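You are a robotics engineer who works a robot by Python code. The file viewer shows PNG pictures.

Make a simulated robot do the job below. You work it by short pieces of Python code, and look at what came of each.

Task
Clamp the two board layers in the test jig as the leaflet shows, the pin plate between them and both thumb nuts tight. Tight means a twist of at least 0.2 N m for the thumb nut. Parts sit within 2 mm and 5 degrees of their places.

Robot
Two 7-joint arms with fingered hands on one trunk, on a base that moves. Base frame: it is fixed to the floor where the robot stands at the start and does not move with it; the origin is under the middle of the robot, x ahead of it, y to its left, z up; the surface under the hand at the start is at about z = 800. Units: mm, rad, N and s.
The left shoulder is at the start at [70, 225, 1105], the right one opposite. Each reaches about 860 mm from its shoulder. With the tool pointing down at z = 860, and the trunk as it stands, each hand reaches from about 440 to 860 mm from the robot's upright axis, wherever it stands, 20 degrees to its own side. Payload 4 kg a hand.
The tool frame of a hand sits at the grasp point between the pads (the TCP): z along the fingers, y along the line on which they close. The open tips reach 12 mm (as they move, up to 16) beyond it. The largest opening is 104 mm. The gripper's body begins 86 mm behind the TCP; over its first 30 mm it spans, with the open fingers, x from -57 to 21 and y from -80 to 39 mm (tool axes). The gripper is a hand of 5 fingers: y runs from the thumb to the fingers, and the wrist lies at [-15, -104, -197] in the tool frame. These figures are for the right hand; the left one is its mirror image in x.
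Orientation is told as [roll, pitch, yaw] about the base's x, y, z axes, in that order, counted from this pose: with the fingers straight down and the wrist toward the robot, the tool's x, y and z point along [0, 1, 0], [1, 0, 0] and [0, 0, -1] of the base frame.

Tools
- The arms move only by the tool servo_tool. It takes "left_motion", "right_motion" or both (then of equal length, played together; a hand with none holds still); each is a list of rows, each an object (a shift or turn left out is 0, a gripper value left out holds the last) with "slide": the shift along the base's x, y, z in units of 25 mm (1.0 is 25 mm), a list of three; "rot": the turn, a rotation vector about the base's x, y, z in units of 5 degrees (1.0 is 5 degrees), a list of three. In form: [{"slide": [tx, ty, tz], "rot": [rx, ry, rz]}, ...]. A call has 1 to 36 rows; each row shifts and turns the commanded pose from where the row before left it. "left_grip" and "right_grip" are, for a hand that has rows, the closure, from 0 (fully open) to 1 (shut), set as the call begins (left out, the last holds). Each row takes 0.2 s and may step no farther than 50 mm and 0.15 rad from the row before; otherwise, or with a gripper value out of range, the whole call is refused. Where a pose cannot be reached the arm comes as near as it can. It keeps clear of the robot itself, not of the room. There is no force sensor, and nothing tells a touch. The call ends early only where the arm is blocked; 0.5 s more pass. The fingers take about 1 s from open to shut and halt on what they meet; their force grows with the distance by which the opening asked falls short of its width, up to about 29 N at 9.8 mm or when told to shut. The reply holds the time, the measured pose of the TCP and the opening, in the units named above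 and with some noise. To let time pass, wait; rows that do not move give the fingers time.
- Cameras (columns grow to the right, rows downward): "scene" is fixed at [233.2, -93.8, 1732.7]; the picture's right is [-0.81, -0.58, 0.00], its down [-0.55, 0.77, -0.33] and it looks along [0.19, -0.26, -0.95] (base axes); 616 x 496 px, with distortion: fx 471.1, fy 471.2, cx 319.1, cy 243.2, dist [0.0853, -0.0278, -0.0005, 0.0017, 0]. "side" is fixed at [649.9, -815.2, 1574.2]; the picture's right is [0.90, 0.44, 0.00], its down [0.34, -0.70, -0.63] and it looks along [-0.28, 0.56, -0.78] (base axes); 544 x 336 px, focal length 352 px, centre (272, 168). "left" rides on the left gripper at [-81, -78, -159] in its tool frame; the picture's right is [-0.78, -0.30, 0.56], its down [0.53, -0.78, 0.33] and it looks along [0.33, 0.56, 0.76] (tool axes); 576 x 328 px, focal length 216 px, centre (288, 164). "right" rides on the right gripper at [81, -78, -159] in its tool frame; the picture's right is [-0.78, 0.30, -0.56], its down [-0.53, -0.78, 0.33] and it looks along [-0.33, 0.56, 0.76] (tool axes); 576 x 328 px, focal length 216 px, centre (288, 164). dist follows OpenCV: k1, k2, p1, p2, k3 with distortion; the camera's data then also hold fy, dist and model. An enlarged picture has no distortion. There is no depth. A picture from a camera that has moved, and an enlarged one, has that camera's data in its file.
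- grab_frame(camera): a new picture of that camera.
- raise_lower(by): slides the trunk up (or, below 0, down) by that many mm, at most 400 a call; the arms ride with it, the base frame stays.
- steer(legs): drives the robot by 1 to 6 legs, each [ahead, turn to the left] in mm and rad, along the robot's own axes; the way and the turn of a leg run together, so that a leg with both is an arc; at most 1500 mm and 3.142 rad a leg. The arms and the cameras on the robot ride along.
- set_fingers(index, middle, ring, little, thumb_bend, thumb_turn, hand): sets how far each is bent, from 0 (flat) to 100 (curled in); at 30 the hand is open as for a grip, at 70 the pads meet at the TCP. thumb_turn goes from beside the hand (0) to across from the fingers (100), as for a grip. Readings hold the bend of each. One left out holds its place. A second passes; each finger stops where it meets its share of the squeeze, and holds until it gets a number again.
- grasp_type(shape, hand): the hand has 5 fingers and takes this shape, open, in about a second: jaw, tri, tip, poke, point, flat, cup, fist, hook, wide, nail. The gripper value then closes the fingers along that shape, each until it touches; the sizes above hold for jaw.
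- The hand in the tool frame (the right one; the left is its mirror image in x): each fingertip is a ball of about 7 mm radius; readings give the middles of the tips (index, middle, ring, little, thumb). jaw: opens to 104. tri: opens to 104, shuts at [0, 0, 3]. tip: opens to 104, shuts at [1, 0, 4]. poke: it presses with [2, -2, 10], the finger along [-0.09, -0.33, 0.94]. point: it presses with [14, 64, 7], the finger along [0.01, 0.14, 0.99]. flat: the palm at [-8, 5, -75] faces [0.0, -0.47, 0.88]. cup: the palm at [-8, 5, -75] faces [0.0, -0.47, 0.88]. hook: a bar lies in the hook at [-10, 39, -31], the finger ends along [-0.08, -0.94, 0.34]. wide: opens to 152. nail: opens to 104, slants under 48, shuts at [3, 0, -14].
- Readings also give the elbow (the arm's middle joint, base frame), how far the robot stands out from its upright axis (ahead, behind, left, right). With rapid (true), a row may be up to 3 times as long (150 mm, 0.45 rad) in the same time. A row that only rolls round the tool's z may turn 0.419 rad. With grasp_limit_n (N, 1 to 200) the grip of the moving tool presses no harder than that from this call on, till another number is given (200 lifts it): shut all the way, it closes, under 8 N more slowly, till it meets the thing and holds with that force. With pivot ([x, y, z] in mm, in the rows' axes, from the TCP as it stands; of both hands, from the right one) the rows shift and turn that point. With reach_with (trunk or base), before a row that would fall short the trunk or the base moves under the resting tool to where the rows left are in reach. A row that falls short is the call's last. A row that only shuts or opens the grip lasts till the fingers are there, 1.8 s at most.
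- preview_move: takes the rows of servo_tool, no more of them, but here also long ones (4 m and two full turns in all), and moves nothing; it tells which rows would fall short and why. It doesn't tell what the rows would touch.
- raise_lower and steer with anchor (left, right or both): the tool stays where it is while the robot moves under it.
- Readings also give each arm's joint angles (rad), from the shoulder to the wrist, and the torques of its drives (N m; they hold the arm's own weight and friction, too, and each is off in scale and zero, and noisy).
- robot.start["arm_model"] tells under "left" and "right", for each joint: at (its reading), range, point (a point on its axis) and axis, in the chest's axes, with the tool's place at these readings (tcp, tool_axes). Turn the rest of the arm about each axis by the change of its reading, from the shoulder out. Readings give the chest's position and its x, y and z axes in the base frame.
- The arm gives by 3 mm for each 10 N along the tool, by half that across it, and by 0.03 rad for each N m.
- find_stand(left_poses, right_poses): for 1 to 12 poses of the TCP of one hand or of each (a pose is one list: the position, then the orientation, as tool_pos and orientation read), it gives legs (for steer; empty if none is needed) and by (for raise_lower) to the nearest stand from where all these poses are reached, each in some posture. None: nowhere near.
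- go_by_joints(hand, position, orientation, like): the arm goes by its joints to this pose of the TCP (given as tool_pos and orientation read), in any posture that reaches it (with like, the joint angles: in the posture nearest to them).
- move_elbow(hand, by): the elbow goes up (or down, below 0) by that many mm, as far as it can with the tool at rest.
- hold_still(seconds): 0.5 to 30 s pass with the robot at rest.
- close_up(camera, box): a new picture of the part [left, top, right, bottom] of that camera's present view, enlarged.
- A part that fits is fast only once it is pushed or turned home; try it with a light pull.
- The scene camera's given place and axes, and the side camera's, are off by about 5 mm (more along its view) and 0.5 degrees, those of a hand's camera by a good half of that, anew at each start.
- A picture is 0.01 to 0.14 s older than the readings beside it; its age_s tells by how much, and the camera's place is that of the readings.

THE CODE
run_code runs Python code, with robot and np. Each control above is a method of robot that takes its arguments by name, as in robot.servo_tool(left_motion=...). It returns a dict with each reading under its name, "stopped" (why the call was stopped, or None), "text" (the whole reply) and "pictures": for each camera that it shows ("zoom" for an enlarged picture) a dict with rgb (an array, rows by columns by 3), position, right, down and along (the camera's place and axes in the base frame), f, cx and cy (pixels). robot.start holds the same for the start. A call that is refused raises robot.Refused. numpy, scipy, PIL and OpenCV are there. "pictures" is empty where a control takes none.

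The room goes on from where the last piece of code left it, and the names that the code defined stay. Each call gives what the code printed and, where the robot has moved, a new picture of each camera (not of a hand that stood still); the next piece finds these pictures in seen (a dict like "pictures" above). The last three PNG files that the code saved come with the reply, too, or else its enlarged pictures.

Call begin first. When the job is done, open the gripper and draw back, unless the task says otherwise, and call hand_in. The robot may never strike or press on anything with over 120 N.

Request:
begin()

```text
The code runs in /workdir/runs/start0.
clock: 0.0
left_tool_pos: [603.7, -93.3, 1110.7]
left_orientation: [-0.001, -0.002, 0.0]
left_width: 103.7
left_shape: jaw
left_bend: [30.0, 30.0, 30.0, 30.0, 30.0, 97.0]
left_fingertips: [[-6.0, 58.2, 3.5], [10.8, 58.9, 4.3], [27.9, 60.2, 0.2], [43.0, 56.7, -18.9], [0.5, -59.2, 0.7]]
left_joint angles: [1.48, -0.314, -0.592, 1.122, 0.264, -1.962, 0.724]
left_joint torques: [18.4, -1.17, 3.74, 3.41, -0.47, 0.63, 0.07]
left_elbow: [380.5, 110.8, 1091.7]
right_tool_pos: [318.1, -429.3, 1130.8]
right_orientation: [-0.001, -0.001, 0.002]
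right_width: 103.7
right_shape: jaw
right_bend: [30.0, 30.0, 30.0, 30.0, 30.0, 97.0]
right_fingertips: [[6.8, 58.0, 3.4], [-10.7, 60.0, 4.3], [-28.4, 59.3, -0.1], [-42.6, 57.6, -19.1], [-0.3, -59.7, 1.8]]
right_joint angles: [0.072, 1.403, 0.993, 2.131, 1.674, -1.993, 0.463]
right_joint torques: [4.32, 13.77, 4.16, -2.14, -0.24, 0.68, -0.06]
right_elbow: [83.5, -552.8, 1067.6]
trunk travel left (down, up): [-600.0, 340.0]
robot x, y, heading: [3.0, -0.5, -0.002]
stands out: [679.0, 270.0, 308.0, 621.0]
chest position: [0.6, -0.4, 1104.1]
chest axes: [[1.0, 0.0, -0.0002], [0.0, 1.0, 0.0003], [0.0002, -0.0003, 1.0]]
at 0 s; pictures: scene, right, left, side
```

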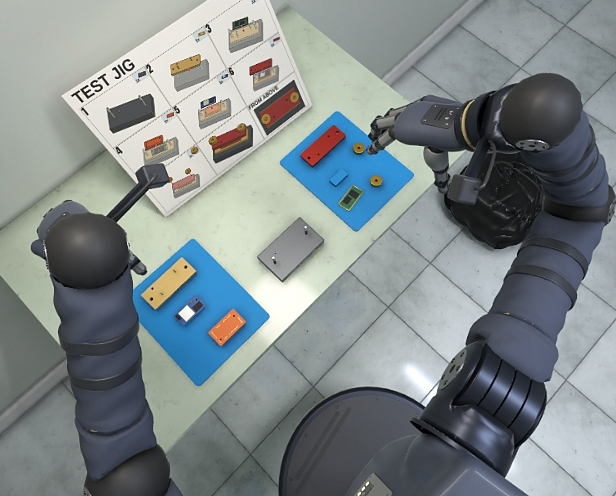

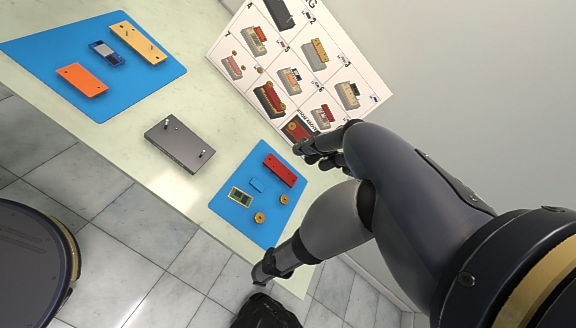

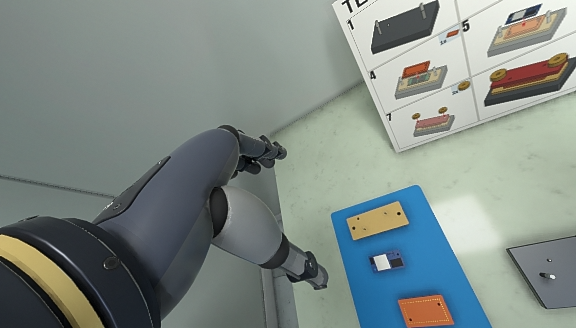

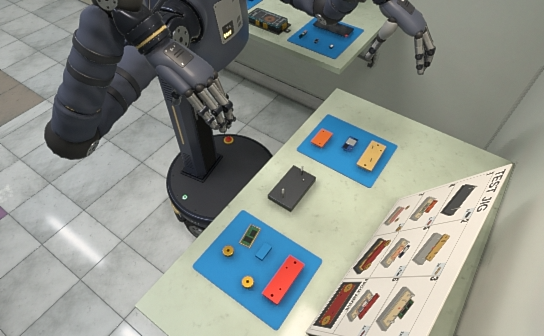

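```python
from PIL import Image
import cv2
def save(p,name):
    Image.fromarray(p['rgb'] if isinstance(p,dict) else p).save(name)
print(robot.start.keys())
print(robot.start['arm_model'])
r=robot.close_up(camera='scene',box=[55,0,325,220]); z=r['pictures']['zoom']; print(z['rgb'].shape,{k:v for k,v in z.items() if k!='rgb'}); save(z,'a.png')
print(r['text'])
```

```text
dict_keys(['stopped', 'text', 'clock', 'left_tool_pos', 'left_orientation', 'left_width', 'left_shape', 'left_bend', 'left_fingertips', 'left_joint angles', 'left_joint torques', 'left_elbow', 'right_tool_pos', 'right_orientation', 'right_width', 'right_shape', 'right_bend', 'right_fingertips', 'right_joint angles', 'right_joint torques', 'right_elbow', 'trunk travel left (down, up)', 'robot x, y, heading', 'stands out', 'chest position', 'chest axes', 'pictures', 'arm_model'])
{'left': {'at': [1.47934, -0.31486, -0.59202, 1.12242, 0.2632, -1.9621, 0.72396], 'range': [[-1.15192, 2.96706], [-0.40143, 2.56563], [-2.56563, 2.56563], [0.03491, 2.51327], [-2.86234, 2.86234], [-2.00713, 2.00713], [-3.00197, 3.00197]], 'point': [[69.8, 155.3, 0.0], [69.8, 225.3, 0.0], [163.6, 194.6, -8.6], [380.4, 112.5, -11.7], [430.4, 50.8, 51.0], [498.6, -78.3, 203.0], [531.7, -78.3, 159.1]], 'axis': [[0.0, -1.0, 0.0003], [0.0912, 0.0003, 0.9958], [-0.9469, 0.3097, 0.0867], [-0.3068, -0.7892, -0.532], [-0.3237, 0.6122, -0.7214], [-0.5291, -0.7492, -0.3984], [-0.6017, 0.0001, 0.7988]], 'slides': [False, False, False, False, False, False, False], 'tcp': [603.0, -93.3, 5.8], 'tool_axes': [[0.0, 1.0, -0.0001], [1.0, 0.0, -0.0002], [-0.0002, -0.0001, -1.0]]}, 'right': {'at': [0.07191, 1.40394, 0.99257, 2.13105, 1.67342, -1.99334, 0.46181], 'range': [[-1.15192, 2.96706], [-0.40143, 2.56563], [-2.56563, 2.56563], [0.03491, 2.51327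], [-2.86234, 2.86234], [-2.00713, 2.00713], [-3.00197, 3.00197]], 'point': [[69.8, -154.7, 0.1], [69.8, -224.7, 0.1], [71.0, -322.3, -16.2], [83.5, -552.9, -37.2], [129.0, -530.8, 50.4], [214.4, -445.1, 223.1], [247.5, -445.1, 179.2]], 'axis': [[0.0, -1.0, 0.0003], [-0.9974, 0.0, -0.0721], [0.012, -0.9862, -0.1654], [-0.8741, -0.0906, 0.4773], [0.4051, 0.4064, 0.819], [0.3563, -0.8951, 0.2679], [0.6019, 0.0006, -0.7986]], 'slides': [False, False, False, False, False, False, False], 'tcp': [318.9, -430.0, 25.8], 'tool_axes': [[-0.0005, 1.0, 0.0003], [1.0, 0.0005, 0.0001], [0.0001, 0.0003, -1.0]]}}
(500, 616, 3) {'position': array([ 233.2,  -93.8, 1732.7]), 'right': array([-0.8122, -0.5834,  0.    ]), 'down': array([-0.5517,  0.7681, -0.325 ]), 'along': array([ 0.1896, -0.2639, -0.9457]), 'f': 1093.8, 'cx': 601.4, 'cy': 552.9, 'age_s': 0.106}
2.32 times; it has an f, cx and cy of its own
at 0 s; pictures: a.png
```

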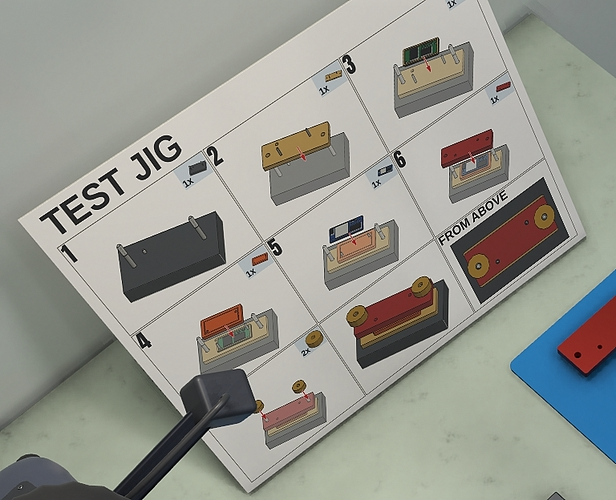

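```python
def zoom(cam,box,name=None):
    r=robot.close_up(camera=cam,box=[int(b) for b in box]); z=r['pictures']['zoom']
    if name: save(z,name)
    return z
zoom('scene',[95,65,180,150],'a.png')
zoom('scene',[160,35,235,110],'b.png')
zoom('scene',[210,0,285,70],'c.png')
```

```text
at 0 s; pictures: a.png, b.png, c.png
```

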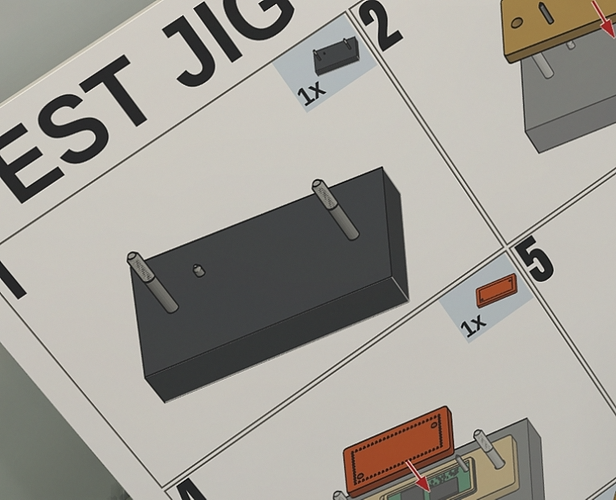

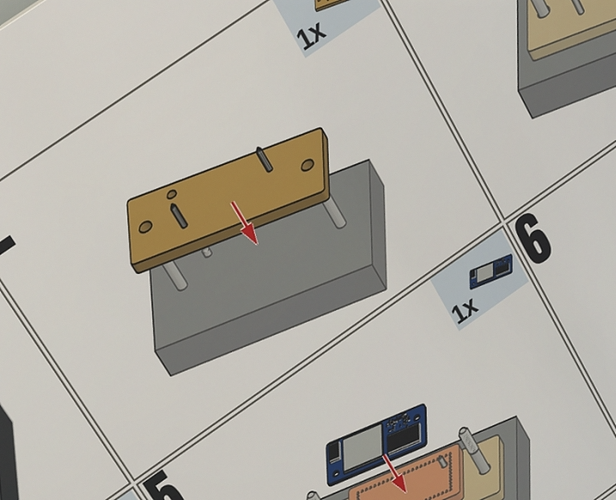

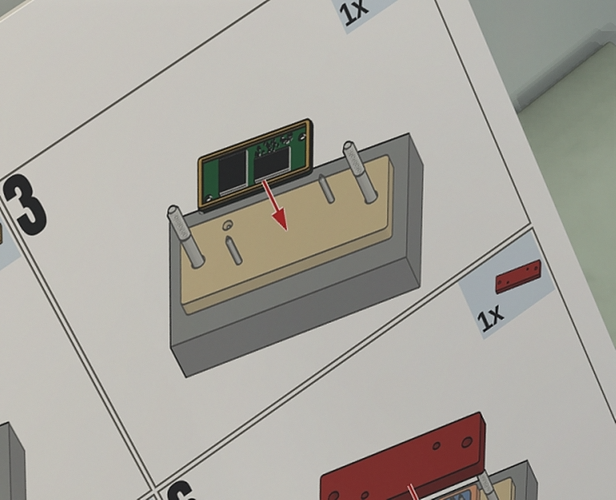

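```python
zoom('scene',[125,110,195,180],'a.png')
zoom('scene',[180,70,250,140],'b.png')
zoom('scene',[230,30,300,100],'c.png')
```

```text
at 0 s; pictures: a.png, b.png, c.png
```

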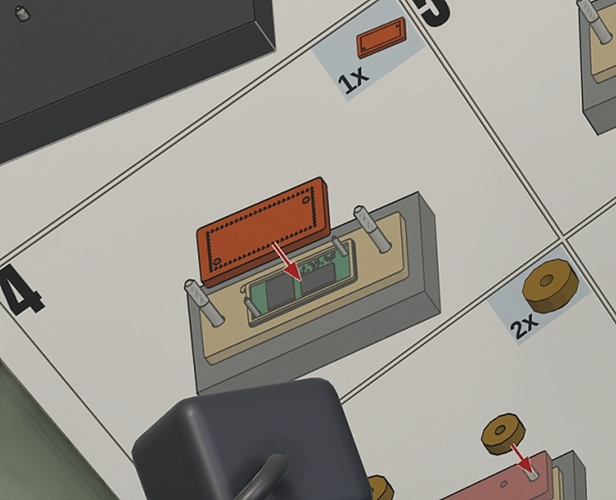

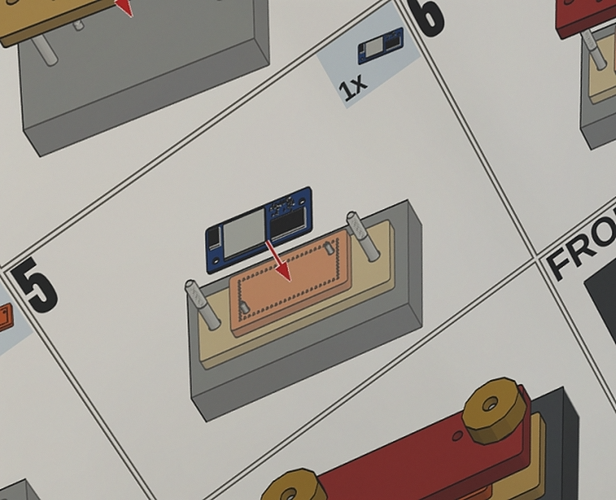

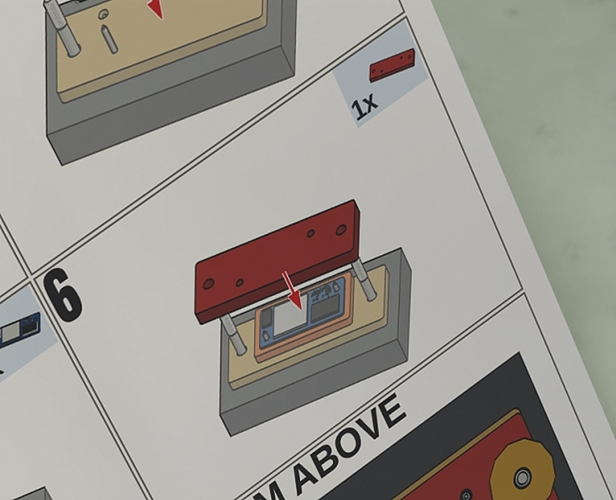

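```python
zoom('scene',[155,140,225,210],'a.png')
zoom('scene',[195,105,265,175],'b.png')
zoom('scene',[245,72,315,142],'c.png')
```

```text
at 0 s; pictures: a.png, b.png, c.png
```

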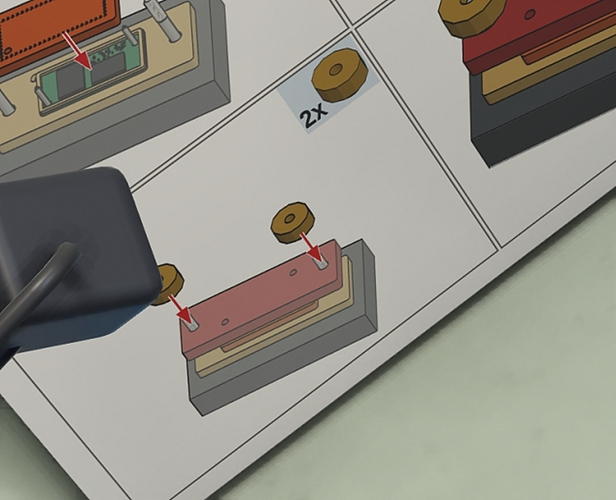

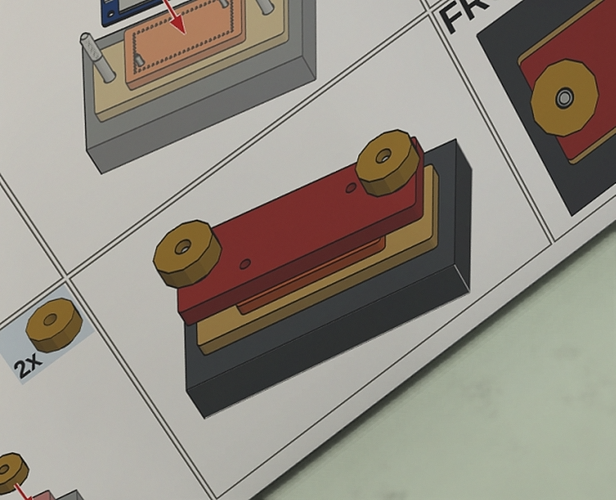

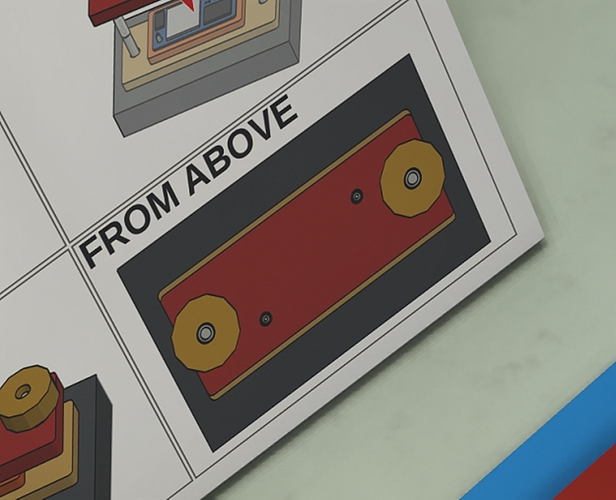

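```python
zoom('scene',[135,245,255,355],'a.png')
zoom('scene',[250,208,335,288],'b.png')
zoom('scene',[290,115,395,220],'c.png')
```

```text
at 0 s; pictures: a.png, b.png, c.png
```

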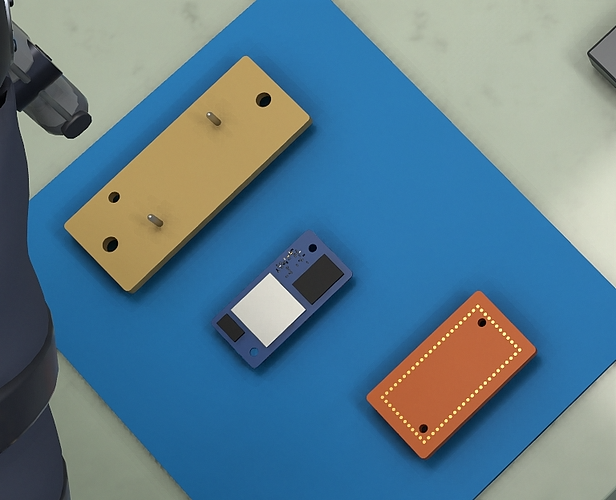

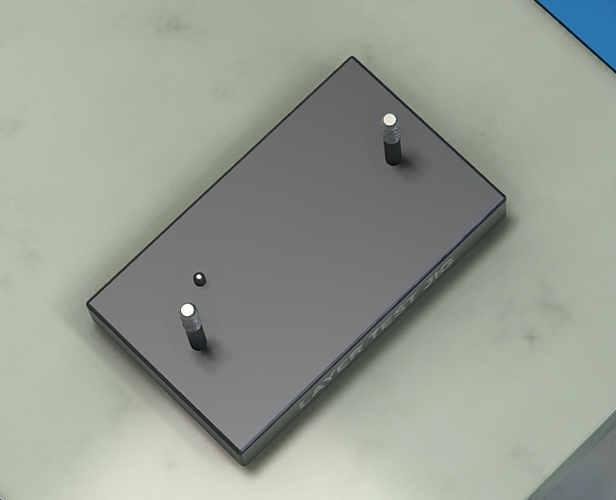

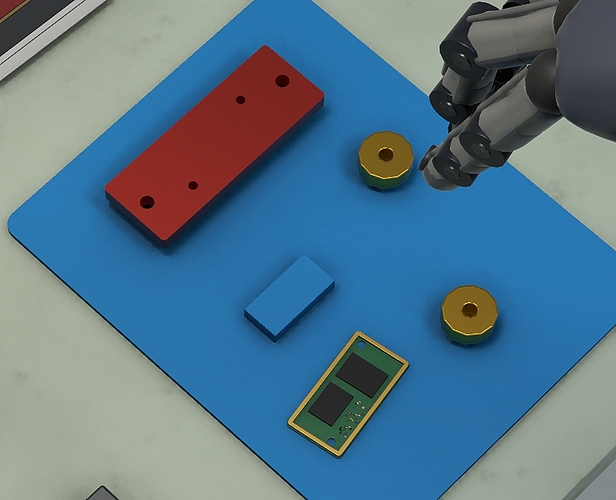

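```python
zoom('side',[210,215,310,310],'a.png')
zoom('side',[255,155,330,220],'b.png')
zoom('side',[300,115,400,185],'c.png')
```

```text
at 0 s; pictures: a.png, b.png, c.png
```

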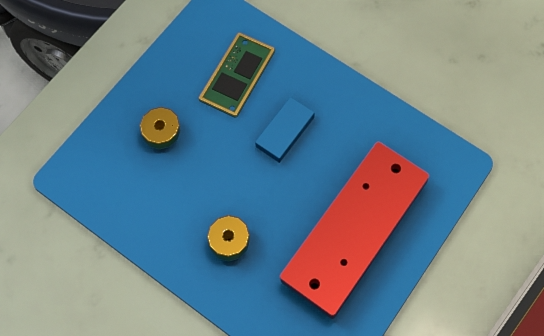

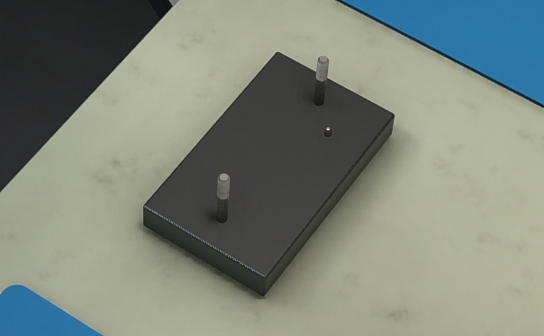

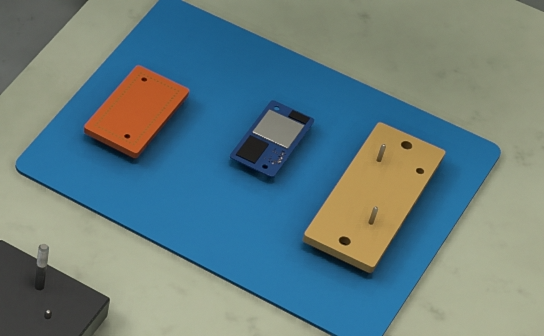

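```python
zoom('right',[215,145,310,235],'a.png')
zoom('right',[135,105,225,180],'b.png')
zoom('right',[50,10,175,105],'c.png')
```

```text
at 0 s; pictures: a.png, b.png, c.png
```

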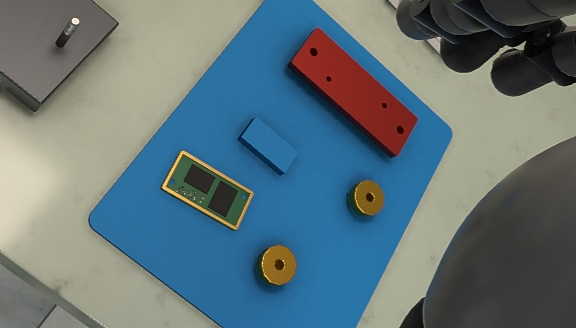

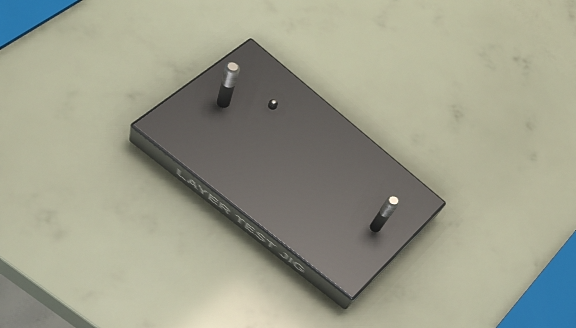

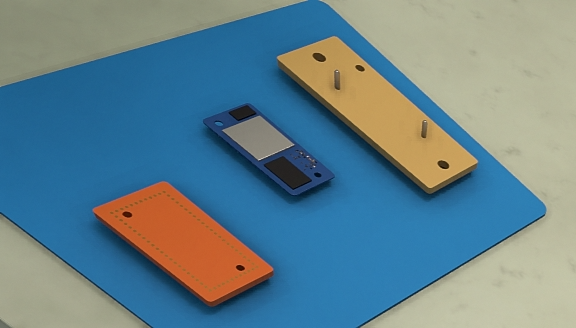

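```python
from scipy.spatial.transform import Rotation as Rot
from scipy.optimize import least_squares
np.set_printoptions(precision=2,suppress=True,linewidth=160)
def camR(p): return np.array([p['right'],p['down'],p['along']],float)
def ray(p,uv):
    d=np.array([(uv[0]-p['cx'])/p['f'],(uv[1]-p['cy'])/p['f'],1.0])@camR(p)
    return np.array(p['position'],float),d/np.linalg.norm(d)
def onz(p,uv,z):
    o,d=ray(p,uv); return o+d*(z-o[2])/d[2]
def proj(p,X):
    c=(np.asarray(X,float)-p['position'])@camR(p).T
    return np.stack([p['cx']+p['f']*c[...,0]/c[...,2],p['cy']+p['f']*c[...,1]/c[...,2]],-1)
def tri(obs):
    A=np.zeros((3,3));b=np.zeros(3)
    for p,uv in obs:
        o,d=ray(p,uv);M=np.eye(3)-np.outer(d,d);A+=M;b+=M@o
    X=np.linalg.solve(A,b)
    return X,[float(np.linalg.norm(np.cross(X-ray(p,uv)[0],ray(p,uv)[1]))) for p,uv in obs]
s1=zoom('scene',[135,245,255,355]);s2=zoom('scene',[250,208,335,288]);s3=zoom('scene',[290,115,395,220])
d3=zoom('side',[210,215,310,310]);d2=zoom('side',[255,155,330,220]);d1=zoom('side',[300,115,400,185])
r3=zoom('right',[215,145,310,235]);r2=zoom('right',[135,105,225,180]);r1=zoom('right',[50,10,175,105])
P={
'studL':[(s2,(188,310)),(d2,(322,60)),(r2,(233,67))],
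'studR':[(s2,(389,120)),(d2,(223,177)),(r2,(393,201))],
'key':[(s2,(199,276)),(d2,(328,129)),(r2,(274,102))],
'baseFL':[(s2,(87,304)),(d2,(394,115)),(r2,(251,39))],
'baseFR':[(s2,(352,56)),(d2,(265,278)),(r2,(446,204))],
'baseNR':[(s2,(506,197)),(d2,(143,206)),(r2,(349,301))],
'baseNL':[(s2,(242,454)),(d2,(278,52)),(r2,(130,125))],
'yHL':[(s1,(110,244)),(d1,(406,145)),(r1,(319,57))],
'yHR':[(s1,(264,100)),(d1,(345,241)),(r1,(443,164))],
'yK':[(s1,(114,197)),(d1,(420,171)),(r1,(360,68))],
'yPL':[(s1,(150,217)),(d1,(383,145)),(r1,(337,71))],
'yPR':[(s1,(209,115)),(d1,(375,208)),(r1,(425,121))],
'bL':[(s1,(254,352)),(d1,(276,107)),(r1,(219,123))],
'bR':[(s1,(313,248)),(d1,(265,166)),(r1,(318,174))],
'oL':[(s1,(423,428)),(d1,(144,79)),(r1,(127,214))],
'oR':[(s1,(482,322)),(d1,(127,136)),(r1,(240,267))],
'rHL':[(s3,(147,202)),(d3,(396,168)),(r3,(314,51))],
'rHR':[(s3,(282,81)),(d3,(314,284)),(r3,(400,129))],
'rPL':[(s3,(193,185)),(d3,(366,186)),(r3,(329,78))],
'rPR':[(s3,(240,100)),(d3,(344,262)),(r3,(384,105))],
'nutA':[(s3,(386,154)),(d3,(228,235)),(r3,(370,197))],
'nutB':[(s3,(470,309)),(d3,(160,125)),(r3,(279,264))],
'gL':[(s3,(331,441)),(d3,(246,42)),(r3,(172,182))],
'gR':[(s3,(361,344)),(d3,(229,105)),(r3,(244,198))],
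}
W={}
for k,v in P.items():
    X,e=tri(v);W[k]=X;print(k,X,np.array(e))
```

```text
studL [ 466.73 -262.1   862.64] [4.39 1.74 4.67]
studR [ 452.66 -349.36  861.9 ] [3.56 1.37 3.91]
key [ 479.13 -279.04  831.98] [4.61 1.52 4.58]
baseFL [ 504.7  -251.83  826.53] [5.18 1.58 4.89]
baseFR [ 485.62 -371.36  825.72] [4.17 1.02 4.  ]
baseNR [ 414.23 -359.45  825.55] [2.89 1.14 3.31]
baseNL [ 433.77 -240.2   826.87] [4.87 1.56 4.51]
yHL [620.23 -65.42 826.48] [7.29 2.55 6.05]
yHR [ 609.1  -152.6   825.42] [7.14 2.49 6.01]
yK [633.19 -81.85 826.07] [7.5  2.62 6.14]
yPL [608.68 -84.51 839.58] [7.15 2.44 6.  ]
yPR [ 618.31 -133.15  838.93] [7.07 2.43 6.14]
bL [540.25 -65.93 822.58] [6.62 2.13 5.63]
bR [ 549.45 -114.58  821.96] [6.74 2.27 5.77]
oL [460.08 -82.5  826.24] [5.67 1.96 5.05]
oR [ 468.11 -131.39  825.73] [5.56 1.97 5.14]
rHL [ 551.75 -495.9   825.35] [4.65 1.48 4.6 ]
rHR [ 537.65 -584.11  824.33] [4.15 1.72 4.22]
rPL [ 539.72 -515.09  825.12] [4.38 1.47 4.4 ]
rPR [ 547.82 -564.42  824.35] [4.24 1.45 4.18]
nutA [ 476.81 -580.43  822.79] [3.28 1.41 3.45]
nutB [ 401.99 -535.86  822.47] [2.32 1.28 2.96]
gL [ 419.2  -451.62  810.29] [2.95 0.8  3.11]
gR [ 433.32 -498.75  812.06] [2.25 2.11 3.03]
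at 0 s; pictures: 027_zoom.png, 028_zoom.png, 029_zoom.png
```

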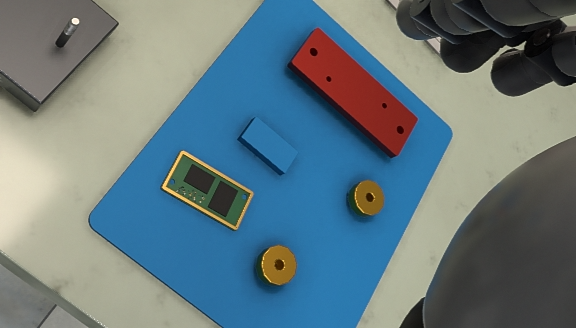

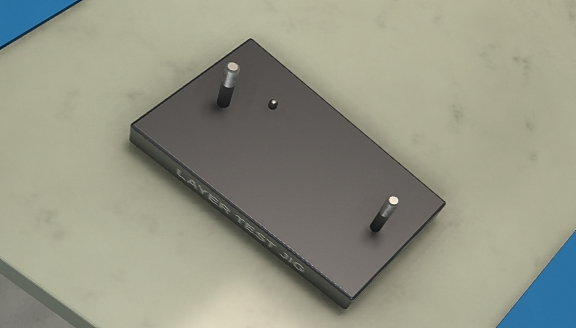

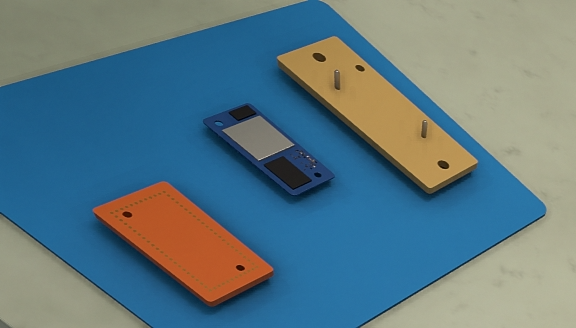

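```python
import time
R0=np.array([[0,1,0],[1,0,0],[0,0,-1.]]).T
def Rof(o): return Rot.from_euler('xyz',o).as_matrix()@R0
def Oof(R): return Rot.from_matrix(R@R0.T).as_euler('xyz')
L=[]
for i in range(8):
    r=robot.hold_still(seconds=0.5)
    L.append(r['right_tool_pos']+r['right_orientation']+r['left_tool_pos']+r['left_orientation'])
np.set_printoptions(precision=3,suppress=True,linewidth=160)
L=np.array(L);print(L);print(L.std(0))
print(r['text'])
for yaw in [-120,-99,-60,-9,40,81,120,171]:
    for nm,pos in [('jig',[460,-305,850]),('green',[426,-475,815])]:
        try:
            q=robot.find_stand(right_poses=[pos+[0,0,np.radians(yaw)]])
            print(yaw,nm,q['text'][:200].replace('\n',' | '))
        except Exception as e: print(yaw,nm,e)
```

```text
[[ 318.1   -429.3   1130.8     -0.001   -0.001    0.002  603.7    -93.3   1110.8     -0.001   -0.002    0.   ]
 [ 318.1   -429.3   1130.8     -0.001   -0.001    0.002  603.7    -93.3   1110.7     -0.001   -0.002    0.   ]
 [ 318.1   -429.3   1130.8     -0.001   -0.001    0.002  603.7    -93.3   1110.7     -0.001   -0.002    0.   ]
 [ 318.1   -429.3   1130.8     -0.001   -0.001    0.002  603.6    -93.3   1110.7     -0.001   -0.002    0.   ]
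 [ 318.1   -429.3   1130.8     -0.001   -0.001    0.002  603.6    -93.3   1110.7     -0.001   -0.002    0.   ]
 [ 318.1   -429.3   1130.8     -0.001   -0.001    0.002  603.7    -93.3   1110.7     -0.001   -0.002    0.   ]
 [ 318.1   -429.3   1130.8     -0.001   -0.001    0.002  603.7    -93.3   1110.7     -0.001   -0.002    0.   ]
 [ 318.1   -429.3   1130.8     -0.001   -0.001    0.002  603.7    -93.3   1110.7     -0.001   -0.002    0.   ]]
[0.    0.    0.    0.    0.    0.    0.043 0.    0.033 0.    0.    0.   ]
clock: 4.1
left_tool_pos: [603.7, -93.3, 1110.7]
left_orientation: [-0.001, -0.002, 0.0]
left_width: 103.7
left_shape: jaw
left_bend: [30.0, 30.0, 30.0, 30.0, 30.0, 97.0]
left_fingertips: [[-6.0, 58.2, 3.5], [10.8, 58.9, 4.3], [27.9, 60.2, 0.2], [43.0, 56.7, -18.9], [0.5, -59.2, 0.7]]
left_joint angles: [1.48, -0.314, -0.592, 1.122, 0.264, -1.962, 0.724]
left_joint torques: [18.04, -0.95, 3.33, 3.6, -0.48, 0.58, 0.02]
left_elbow: [380.5, 110.8, 1091.7]
right_tool_pos: [318.1, -429.3, 1130.8]
right_orientation: [-0.001, -0.001, 0.002]
right_width: 103.7
right_shape: jaw
right_bend: [30.0, 30.0, 30.0, 30.0, 30.0, 97.0]
right_fingertips: [[6.8, 58.0, 3.4], [-10.7, 60.0, 4.3], [-28.4, 59.3, -0.1], [-42.6, 57.6, -19.1], [-0.3, -59.7, 1.8]]
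right_joint angles: [0.072, 1.403, 0.993, 2.131, 1.674, -1.993, 0.463]
right_joint torques: [4.38, 13.71, 4.34, -1.82, -0.24, 0.64, -0.06]
right_elbow: [83.5, -552.8, 1067.6]
trunk travel left (down, up): [-600.0, 340.0]
robot x, y, heading: [3.0, -0.5, -0.002]
stands out: [679.0, 270.0, 308.0, 621.0]
chest position: [0.6, -0.4, 1104.1]
chest axes: [[1.0, 0.0, -0.0001], [0.0, 1.0, 0.0003], [0.0001, -0.0003, 1.0]]
-120 jig legs: [] | by: 0.0
-120 green legs: [] | by: 0.0
-99 jig legs: [] | by: 0.0
-99 green legs: [] | by: 0.0
-60 jig legs: [] | by: 0.0
-60 green legs: [] | by: 0.0
-9 jig legs: [] | by: 0.0
-9 green legs: [] | by: 0.0
40 jig legs: [] | by: 0.0
40 green legs: [] | by: 0.0
81 jig legs: [] | by: 0.0
81 green legs: [] | by: 0.0
120 jig legs: [] | by: 0.0
120 green legs: [[75.0, 0.0]] | by: 0.0
171 jig legs: [] | by: 0.0
171 green legs: [[75.0, 0.0]] | by: 0.0
at 4 s; pictures: scene, side
```

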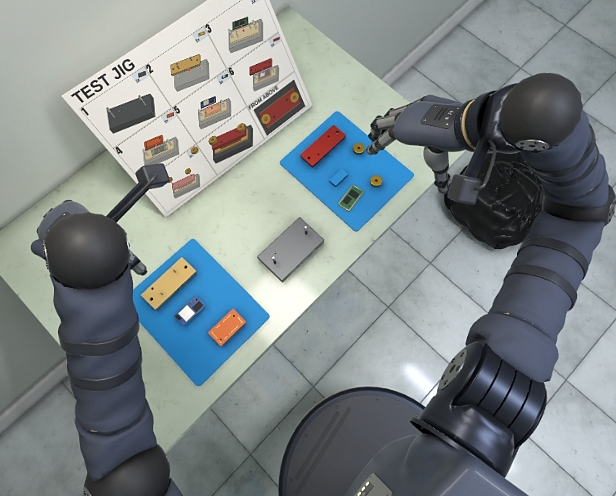

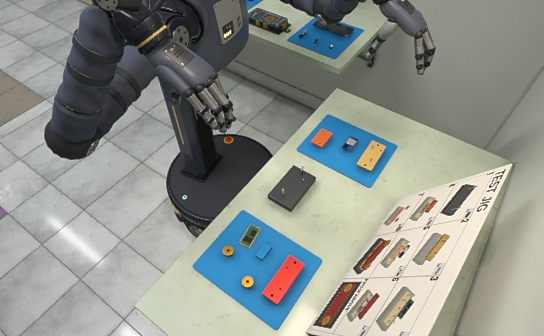

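```python
sc=seen['scene'];sd=seen['side']
for uv in [(165,215),(312,105)]: print('leaflet foot',onz(sc,uv,807))
print('leaf top',tri([(sc,(62,96)),(sd,(514,164))]))
S={'r':robot.hold_still(seconds=0.5)}
def pose(h):
    r=S['r'];return np.array(r[h+'_tool_pos']),Rof(r[h+'_orientation'])
def rows_to(dp,dr,step=30,rstep=0.12,nmin=1):
    n=max(nmin,int(np.ceil(np.linalg.norm(dp)/step)),int(np.ceil(np.linalg.norm(dr)/rstep)))
    return [{'slide':list(map(float,dp/n/25)),'rot':list(map(float,dr/n/np.radians(5)))} for i in range(n)]
def rep(h):
    r=S['r'];print(h,r[h+'_tool_pos'],np.degrees(r[h+'_orientation']).round(2),'w',r[h+'_width'],'q',r[h+'_joint angles'],'stop',r['stopped'],'t',r['clock'])
def servo(h,rows,**kw):
    for i in range(0,len(rows),36):
        r=robot.servo_tool(**{h+'_motion':rows[i:i+36]},**kw);S['r']=r
        if r['stopped']: print('STOPPED',r['stopped']);break
    return r
def rel(h,dp=(0,0,0),dr=(0,0,0),step=30,rstep=0.12,nmin=1,q=False,**kw):
    r=servo(h,rows_to(np.array(dp,float),np.array(dr,float),step,rstep,nmin),**kw)
    if not q: rep(h)
    return r
def delta(h,p,o):
    p0,Rc=pose(h)
    Rt=Rof(np.radians(o)) if np.ndim(o)==1 else o
    return np.array(p,float)-p0,Rot.from_matrix(Rt@Rc.T).as_rotvec()
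def goto(h,p,o,**kw):
    dp,dr=delta(h,p,o);return rel(h,dp,dr,**kw)
def prev(h,p,o):
    dp,dr=delta(h,p,o);print(robot.preview_move(**{h+'_motion':rows_to(dp,dr)})['text'])
prev('right',[460,-305,950],[0,0,-9])
r=goto('right',[460,-305,950],[0,0,-9]);print(r['text'])
```

```text
leaflet foot [ 721.213 -212.774  807.   ]
leaflet foot [ 629.107 -616.8    807.   ]
leaf top (array([ 872.179, -240.59 , 1064.158]), [0.9463083379706646, 0.9463083379704778])
every row is in reach
right fingertips at the last pose, as now bent (base frame): [[519.0, -309.0, 947.0], [518.0, -326.0, 946.0], [515.0, -343.0, 950.0], [511.0, -358.0, 969.0], [403.0, -297.0, 948.0]]
right [462.8, -304.7, 948.0] [-0.23  0.17 -9.11] w 103.7 q [-0.525, 1.965, 0.527, 2.297, 1.169, -1.072, 1.299] stop None t 6.8
clock: 6.8
left_tool_pos: [603.4, -94.9, 1109.3]
left_orientation: [-0.001, 0.0, 0.0]
left_width: 103.7
left_shape: jaw
left_bend: [30.0, 30.0, 30.0, 30.0, 30.0, 97.0]
left_fingertips: [[-6.0, 58.2, 3.5], [10.8, 58.9, 4.3], [27.9, 60.2, 0.2], [43.0, 56.7, -18.9], [0.5, -59.2, 0.7]]
left_joint angles: [1.471, -0.314, -0.595, 1.127, 0.262, -1.96, 0.726]
left_joint torques: [18.21, -1.16, 3.73, 3.21, -0.44, 0.62, 0.06]
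left_elbow: [380.8, 112.2, 1095.5]
right_tool_pos: [462.8, -304.7, 948.0]
right_orientation: [-0.004, 0.003, -0.159]
right_width: 103.7
right_shape: jaw
right_bend: [30.0, 30.0, 30.0, 30.0, 30.0, 97.0]
right_fingertips: [[6.8, 58.0, 3.4], [-10.7, 60.0, 4.3], [-28.4, 59.3, -0.1], [-42.6, 57.6, -19.1], [-0.3, -59.7, 1.8]]
right_joint angles: [-0.525, 1.965, 0.527, 2.297, 1.169, -1.072, 1.299]
right_joint torques: [8.58, 8.5, 6.82, -2.12, -0.66, 0.09, -0.08]
right_elbow: [153.1, -524.8, 1216.9]
right joints allow a turn about the tool's z of: [2.094, -3.84]
trunk travel left (down, up): [-600.0, 340.0]
robot x, y, heading: [3.0, -0.5, -0.002]
stands out: [680.0, 270.0, 308.0, 604.0]
chest position: [0.5, -0.4, 1107.8]
chest axes: [[1.0, 0.0, -0.0004], [0.0, 1.0, 0.0003], [0.0004, -0.0003, 1.0]]
at 7 s; pictures: scene, right, side
```

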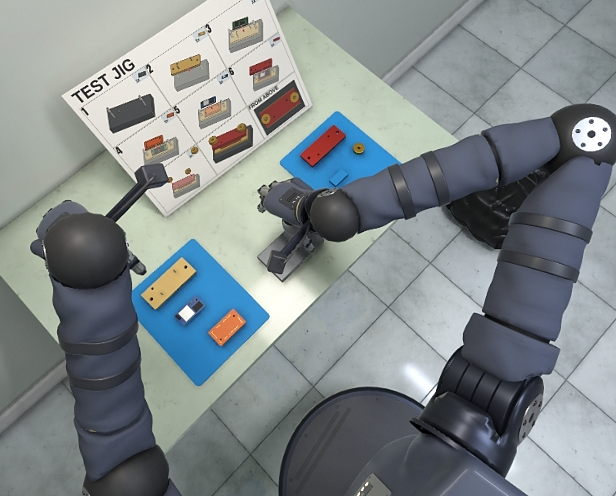

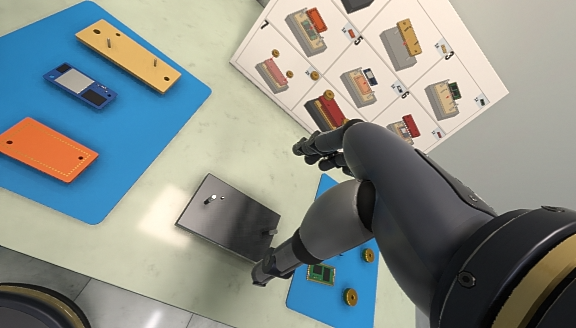

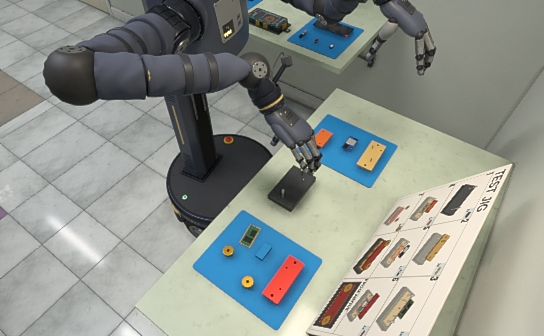

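```python
DIST=np.array([0.0853,-0.0278,-0.0005,0.0017,0])
SIZE={'scene':(616,496),'side':(544,336),'right':(576,328),'left':(576,328)}
def frame(cam): return robot.grab_frame(camera=cam)['pictures'][cam]
def look(cam,X,mm=100,fr=None,name=None):
    fr=fr or frame(cam)
    c=(np.asarray(X,float)-fr['position'])@camR(fr).T
    if c[2]<20: return None
    x,y=c[0]/c[2],c[1]/c[2]
    if cam=='scene':
        r2=x*x+y*y;k=1+DIST[0]*r2+DIST[1]*r2*r2;x*=k;y*=k
    u,v=fr['cx']+fr['f']*x,fr['cy']+fr['f']*y
    Wd,H=SIZE[cam]
    if not(0<u<Wd and 0<v<H): return None
    h=min(H,max(H/6,mm*fr['f']/c[2]));w=h*Wd/H
    l=np.clip(u-w/2,0,Wd-w);t=np.clip(v-h/2,0,H-h)
    z=zoom(cam,[round(l),round(t),round(l+w),round(t+h)],name);z['cam']=cam
    return z
C0={'jig':[460,-305,835],'yel':[615,-109,826],'blu':[545,-90,822],'org':[464,-107,826],'red':[545,-540,825],'grn':[426,-475,811],'nutA':[477,-580,822],'nutB':[402,-536,822]}
MM={'jig':125,'yel':110,'blu':60,'org':70,'red':110,'grn':60,'nutA':40,'nutB':40}
V=[]
def survey(cam,names=None):
    fr=frame(cam);v={'cam':cam,'fr':fr,'z':{},'r':{k:x for k,x in S['r'].items() if k!='pictures'}}
    for k in (names or C0):
        z=look(cam,C0[k],MM[k],fr)
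        if z is not None: v['z'][k]=z
    V.append(v);return v
def sheet(ims,name,cols=3,w=420):
    T=[]
    for im in ims:
        im=im['rgb'] if isinstance(im,dict) else im
        T.append(cv2.resize(im,(w,int(w*im.shape[0]/im.shape[1])),interpolation=cv2.INTER_AREA if w<im.shape[1] else cv2.INTER_CUBIC))
    H=max(t.shape[0] for t in T);n=-(-len(T)//cols)
    o=np.zeros((n*H,cols*w,3),np.uint8)
    for i,t in enumerate(T): o[i//cols*H:i//cols*H+t.shape[0],i%cols*w:(i%cols+1)*w]=t
    save(o,name)
survey('right')
goto('left',[560,150,1080],[0,0,0])
goto('right',[470,-400,920],[0,0,-9]);survey('right')
goto('right',[470,-620,920],[0,0,-9]);survey('right')
survey('scene',['jig','yel','blu','org']);survey('side',['jig','yel','blu','org'])
sheet([v['fr'] for v in V],'a.png',cols=3)
sheet(list(V[1]['z'].values()),'b.png');sheet(list(V[2]['z'].values()),'c.png')
```

```text
left [559.5, 151.8, 1081.5] [-0.11 -0.11  0.  ] w 103.6 q [1.611, 0.651, -1.061, 1.81, 1.131, -1.775, 0.988] stop None t 9.0
right [469.2, -403.1, 920.9] [ 0.23  0.17 -9.  ] w 103.7 q [-0.361, 1.593, 0.398, 2.138, 1.15, -1.126, 0.834] stop None t 10.3
right [470.1, -620.1, 920.5] [ 0.06 -0.11 -8.88] w 103.7 q [-0.302, 1.367, 0.559, 1.518, 1.365, -1.157, -0.007] stop None t 12.5
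at 12 s; pictures: scene, right, left, side, a.png, b.png, c.png
```

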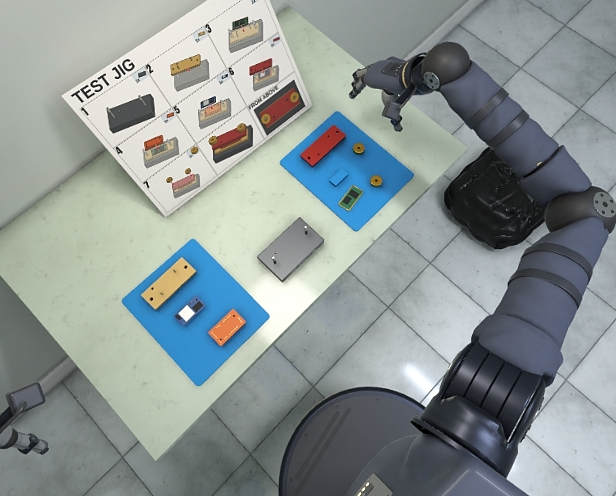

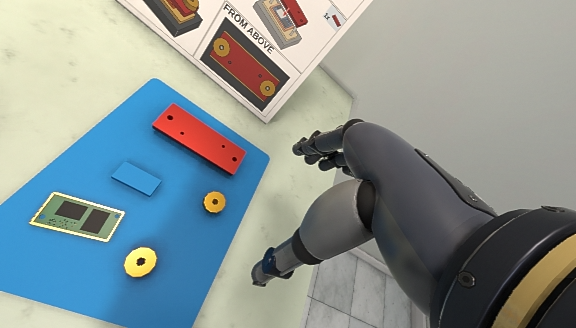

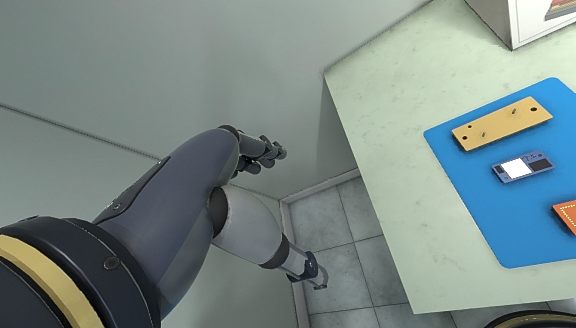

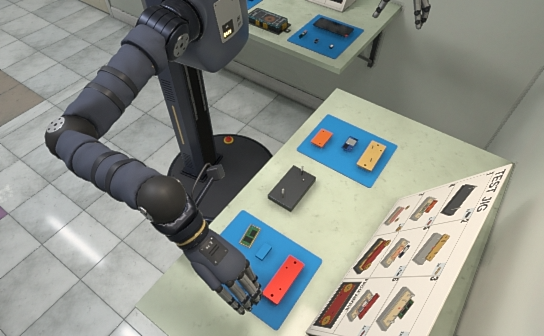

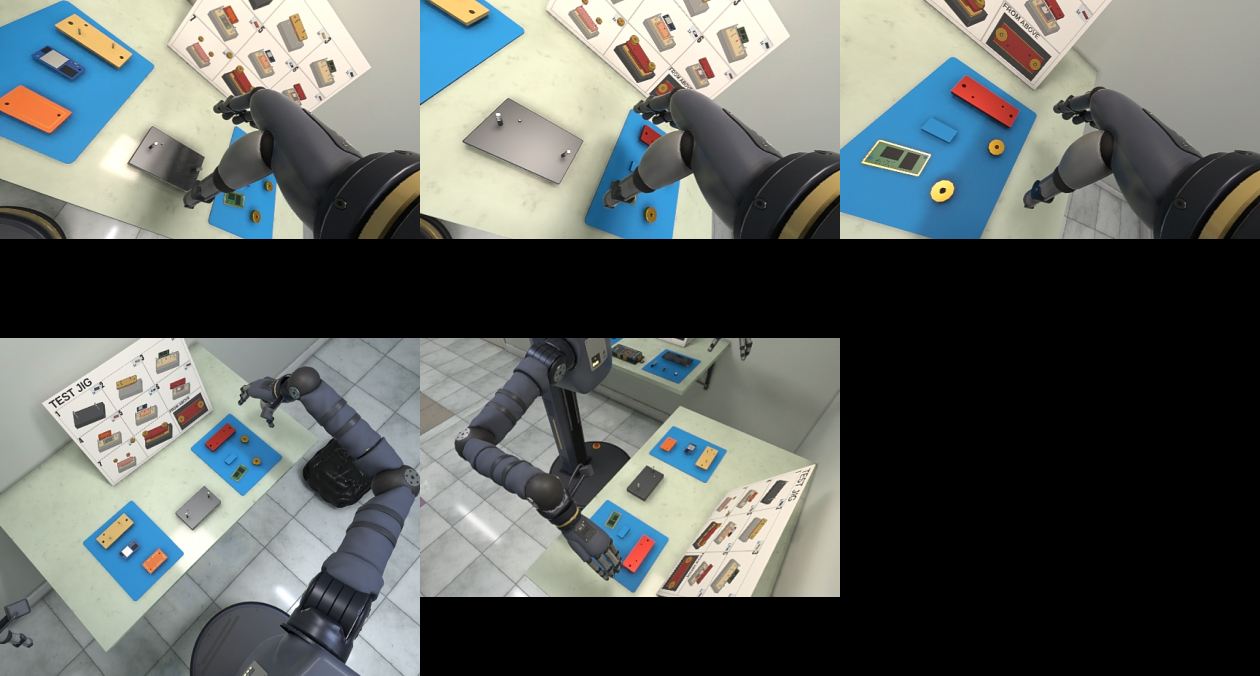

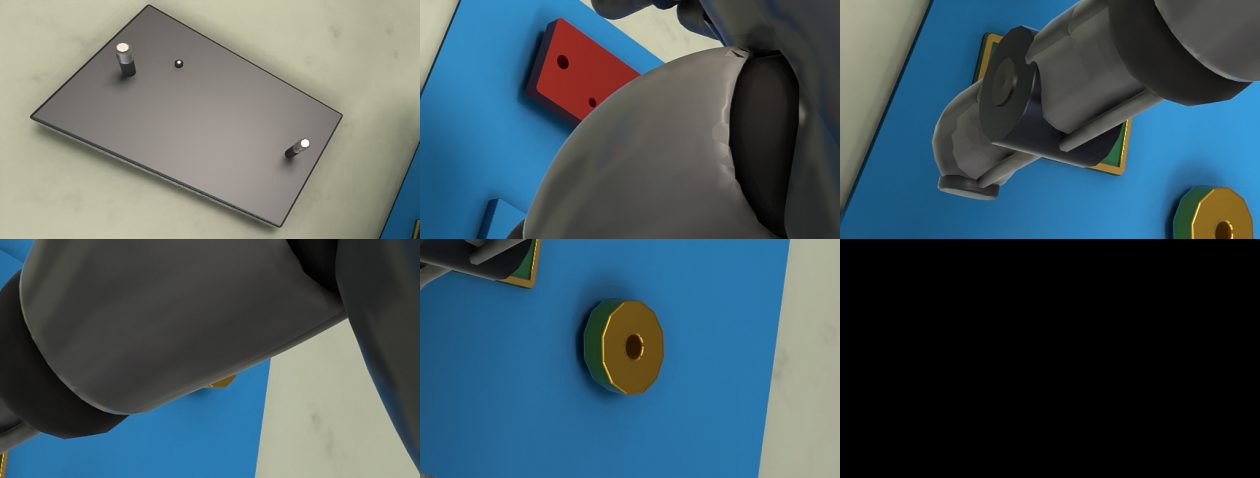

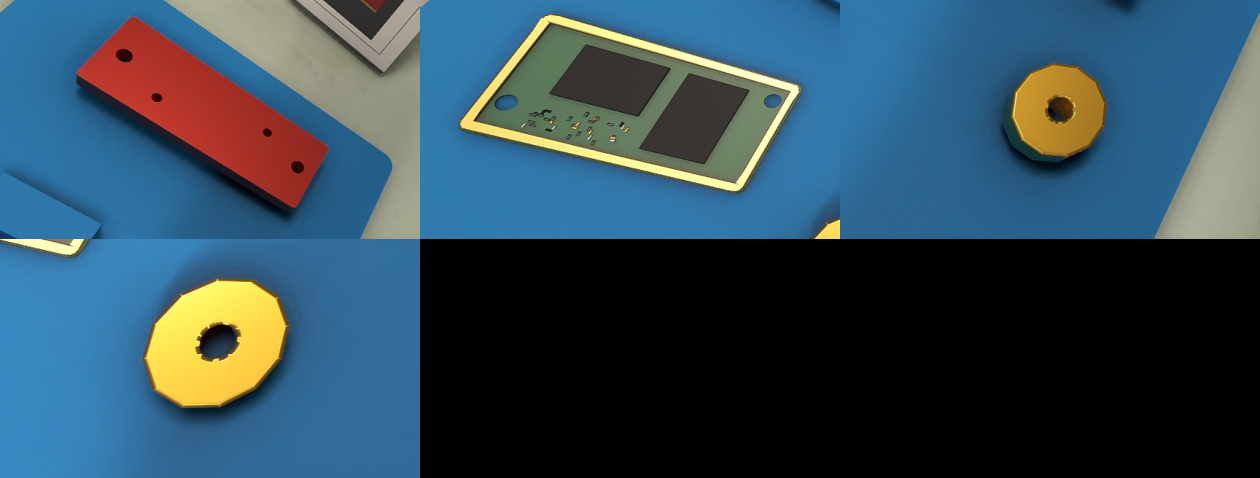

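```python
survey('left',['jig','yel','blu','org'])
goto('right',[440,-620,1000],[0,0,-45]);survey('right')
survey('scene',['red','grn','nutA','nutB','jig'])
goto('right',[500,-400,940],[0,0,25]);survey('right')
goto('right',[560,-190,930],[0,0,10]);survey('right')
survey('side',['red','grn','nutA','nutB'])
goto('right',[440,-380,960],[0,0,-50]);survey('right')
goto('right',[420,-560,1050],[0,0,-9]);survey('right')
goto('left',[560,-20,960],[0,0,-9]);survey('left')
goto('left',[520,-170,960],[0,0,-30]);survey('left')
sheet([v['fr'] for v in V[5:]],'a.png',cols=3)
```

```text
right [438.9, -619.3, 1000.8] [  0.23  -0.34 -44.86] w 103.7 q [-0.286, 1.403, 0.719, 1.733, 1.002, -1.546, 0.74] stop None t 14.1
right [501.3, -401.6, 938.2] [-0.29  0.4  24.81] w 103.7 q [-0.489, 1.749, 0.466, 1.857, 1.765, -0.864, -0.094] stop None t 16.9
right [560.2, -188.9, 932.0] [-0.17 -0.06 10.03] w 103.7 q [-0.833, 2.442, 0.686, 1.957, 1.316, -0.689, 1.173] stop None t 19.0
right [439.7, -377.9, 959.9] [  0.29   0.06 -50.19] w 103.7 q [-0.38, 2.042, 0.386, 2.272, 1.243, -1.408, 1.864] stop None t 21.3
right [419.4, -561.4, 1049.1] [ 0.06 -0.17 -8.77] w 103.7 q [0.094, 1.288, 0.681, 1.765, 1.262, -1.724, 0.122] stop None t 23.1
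left [558.1, -20.8, 959.8] [ 0.11  0.17 -8.88] w 103.6 q [1.421, 0.286, -1.26, 1.728, 0.859, -1.614, 1.145] stop None t 25.1
left [520.8, -171.4, 959.0] [  0.11   0.23 -30.08] w 103.6 q [1.485, -0.04, -1.307, 1.491, 0.934, -1.456, 0.941] stop None t 26.8
at 27 s; pictures: scene, right, left, side, a.png
```

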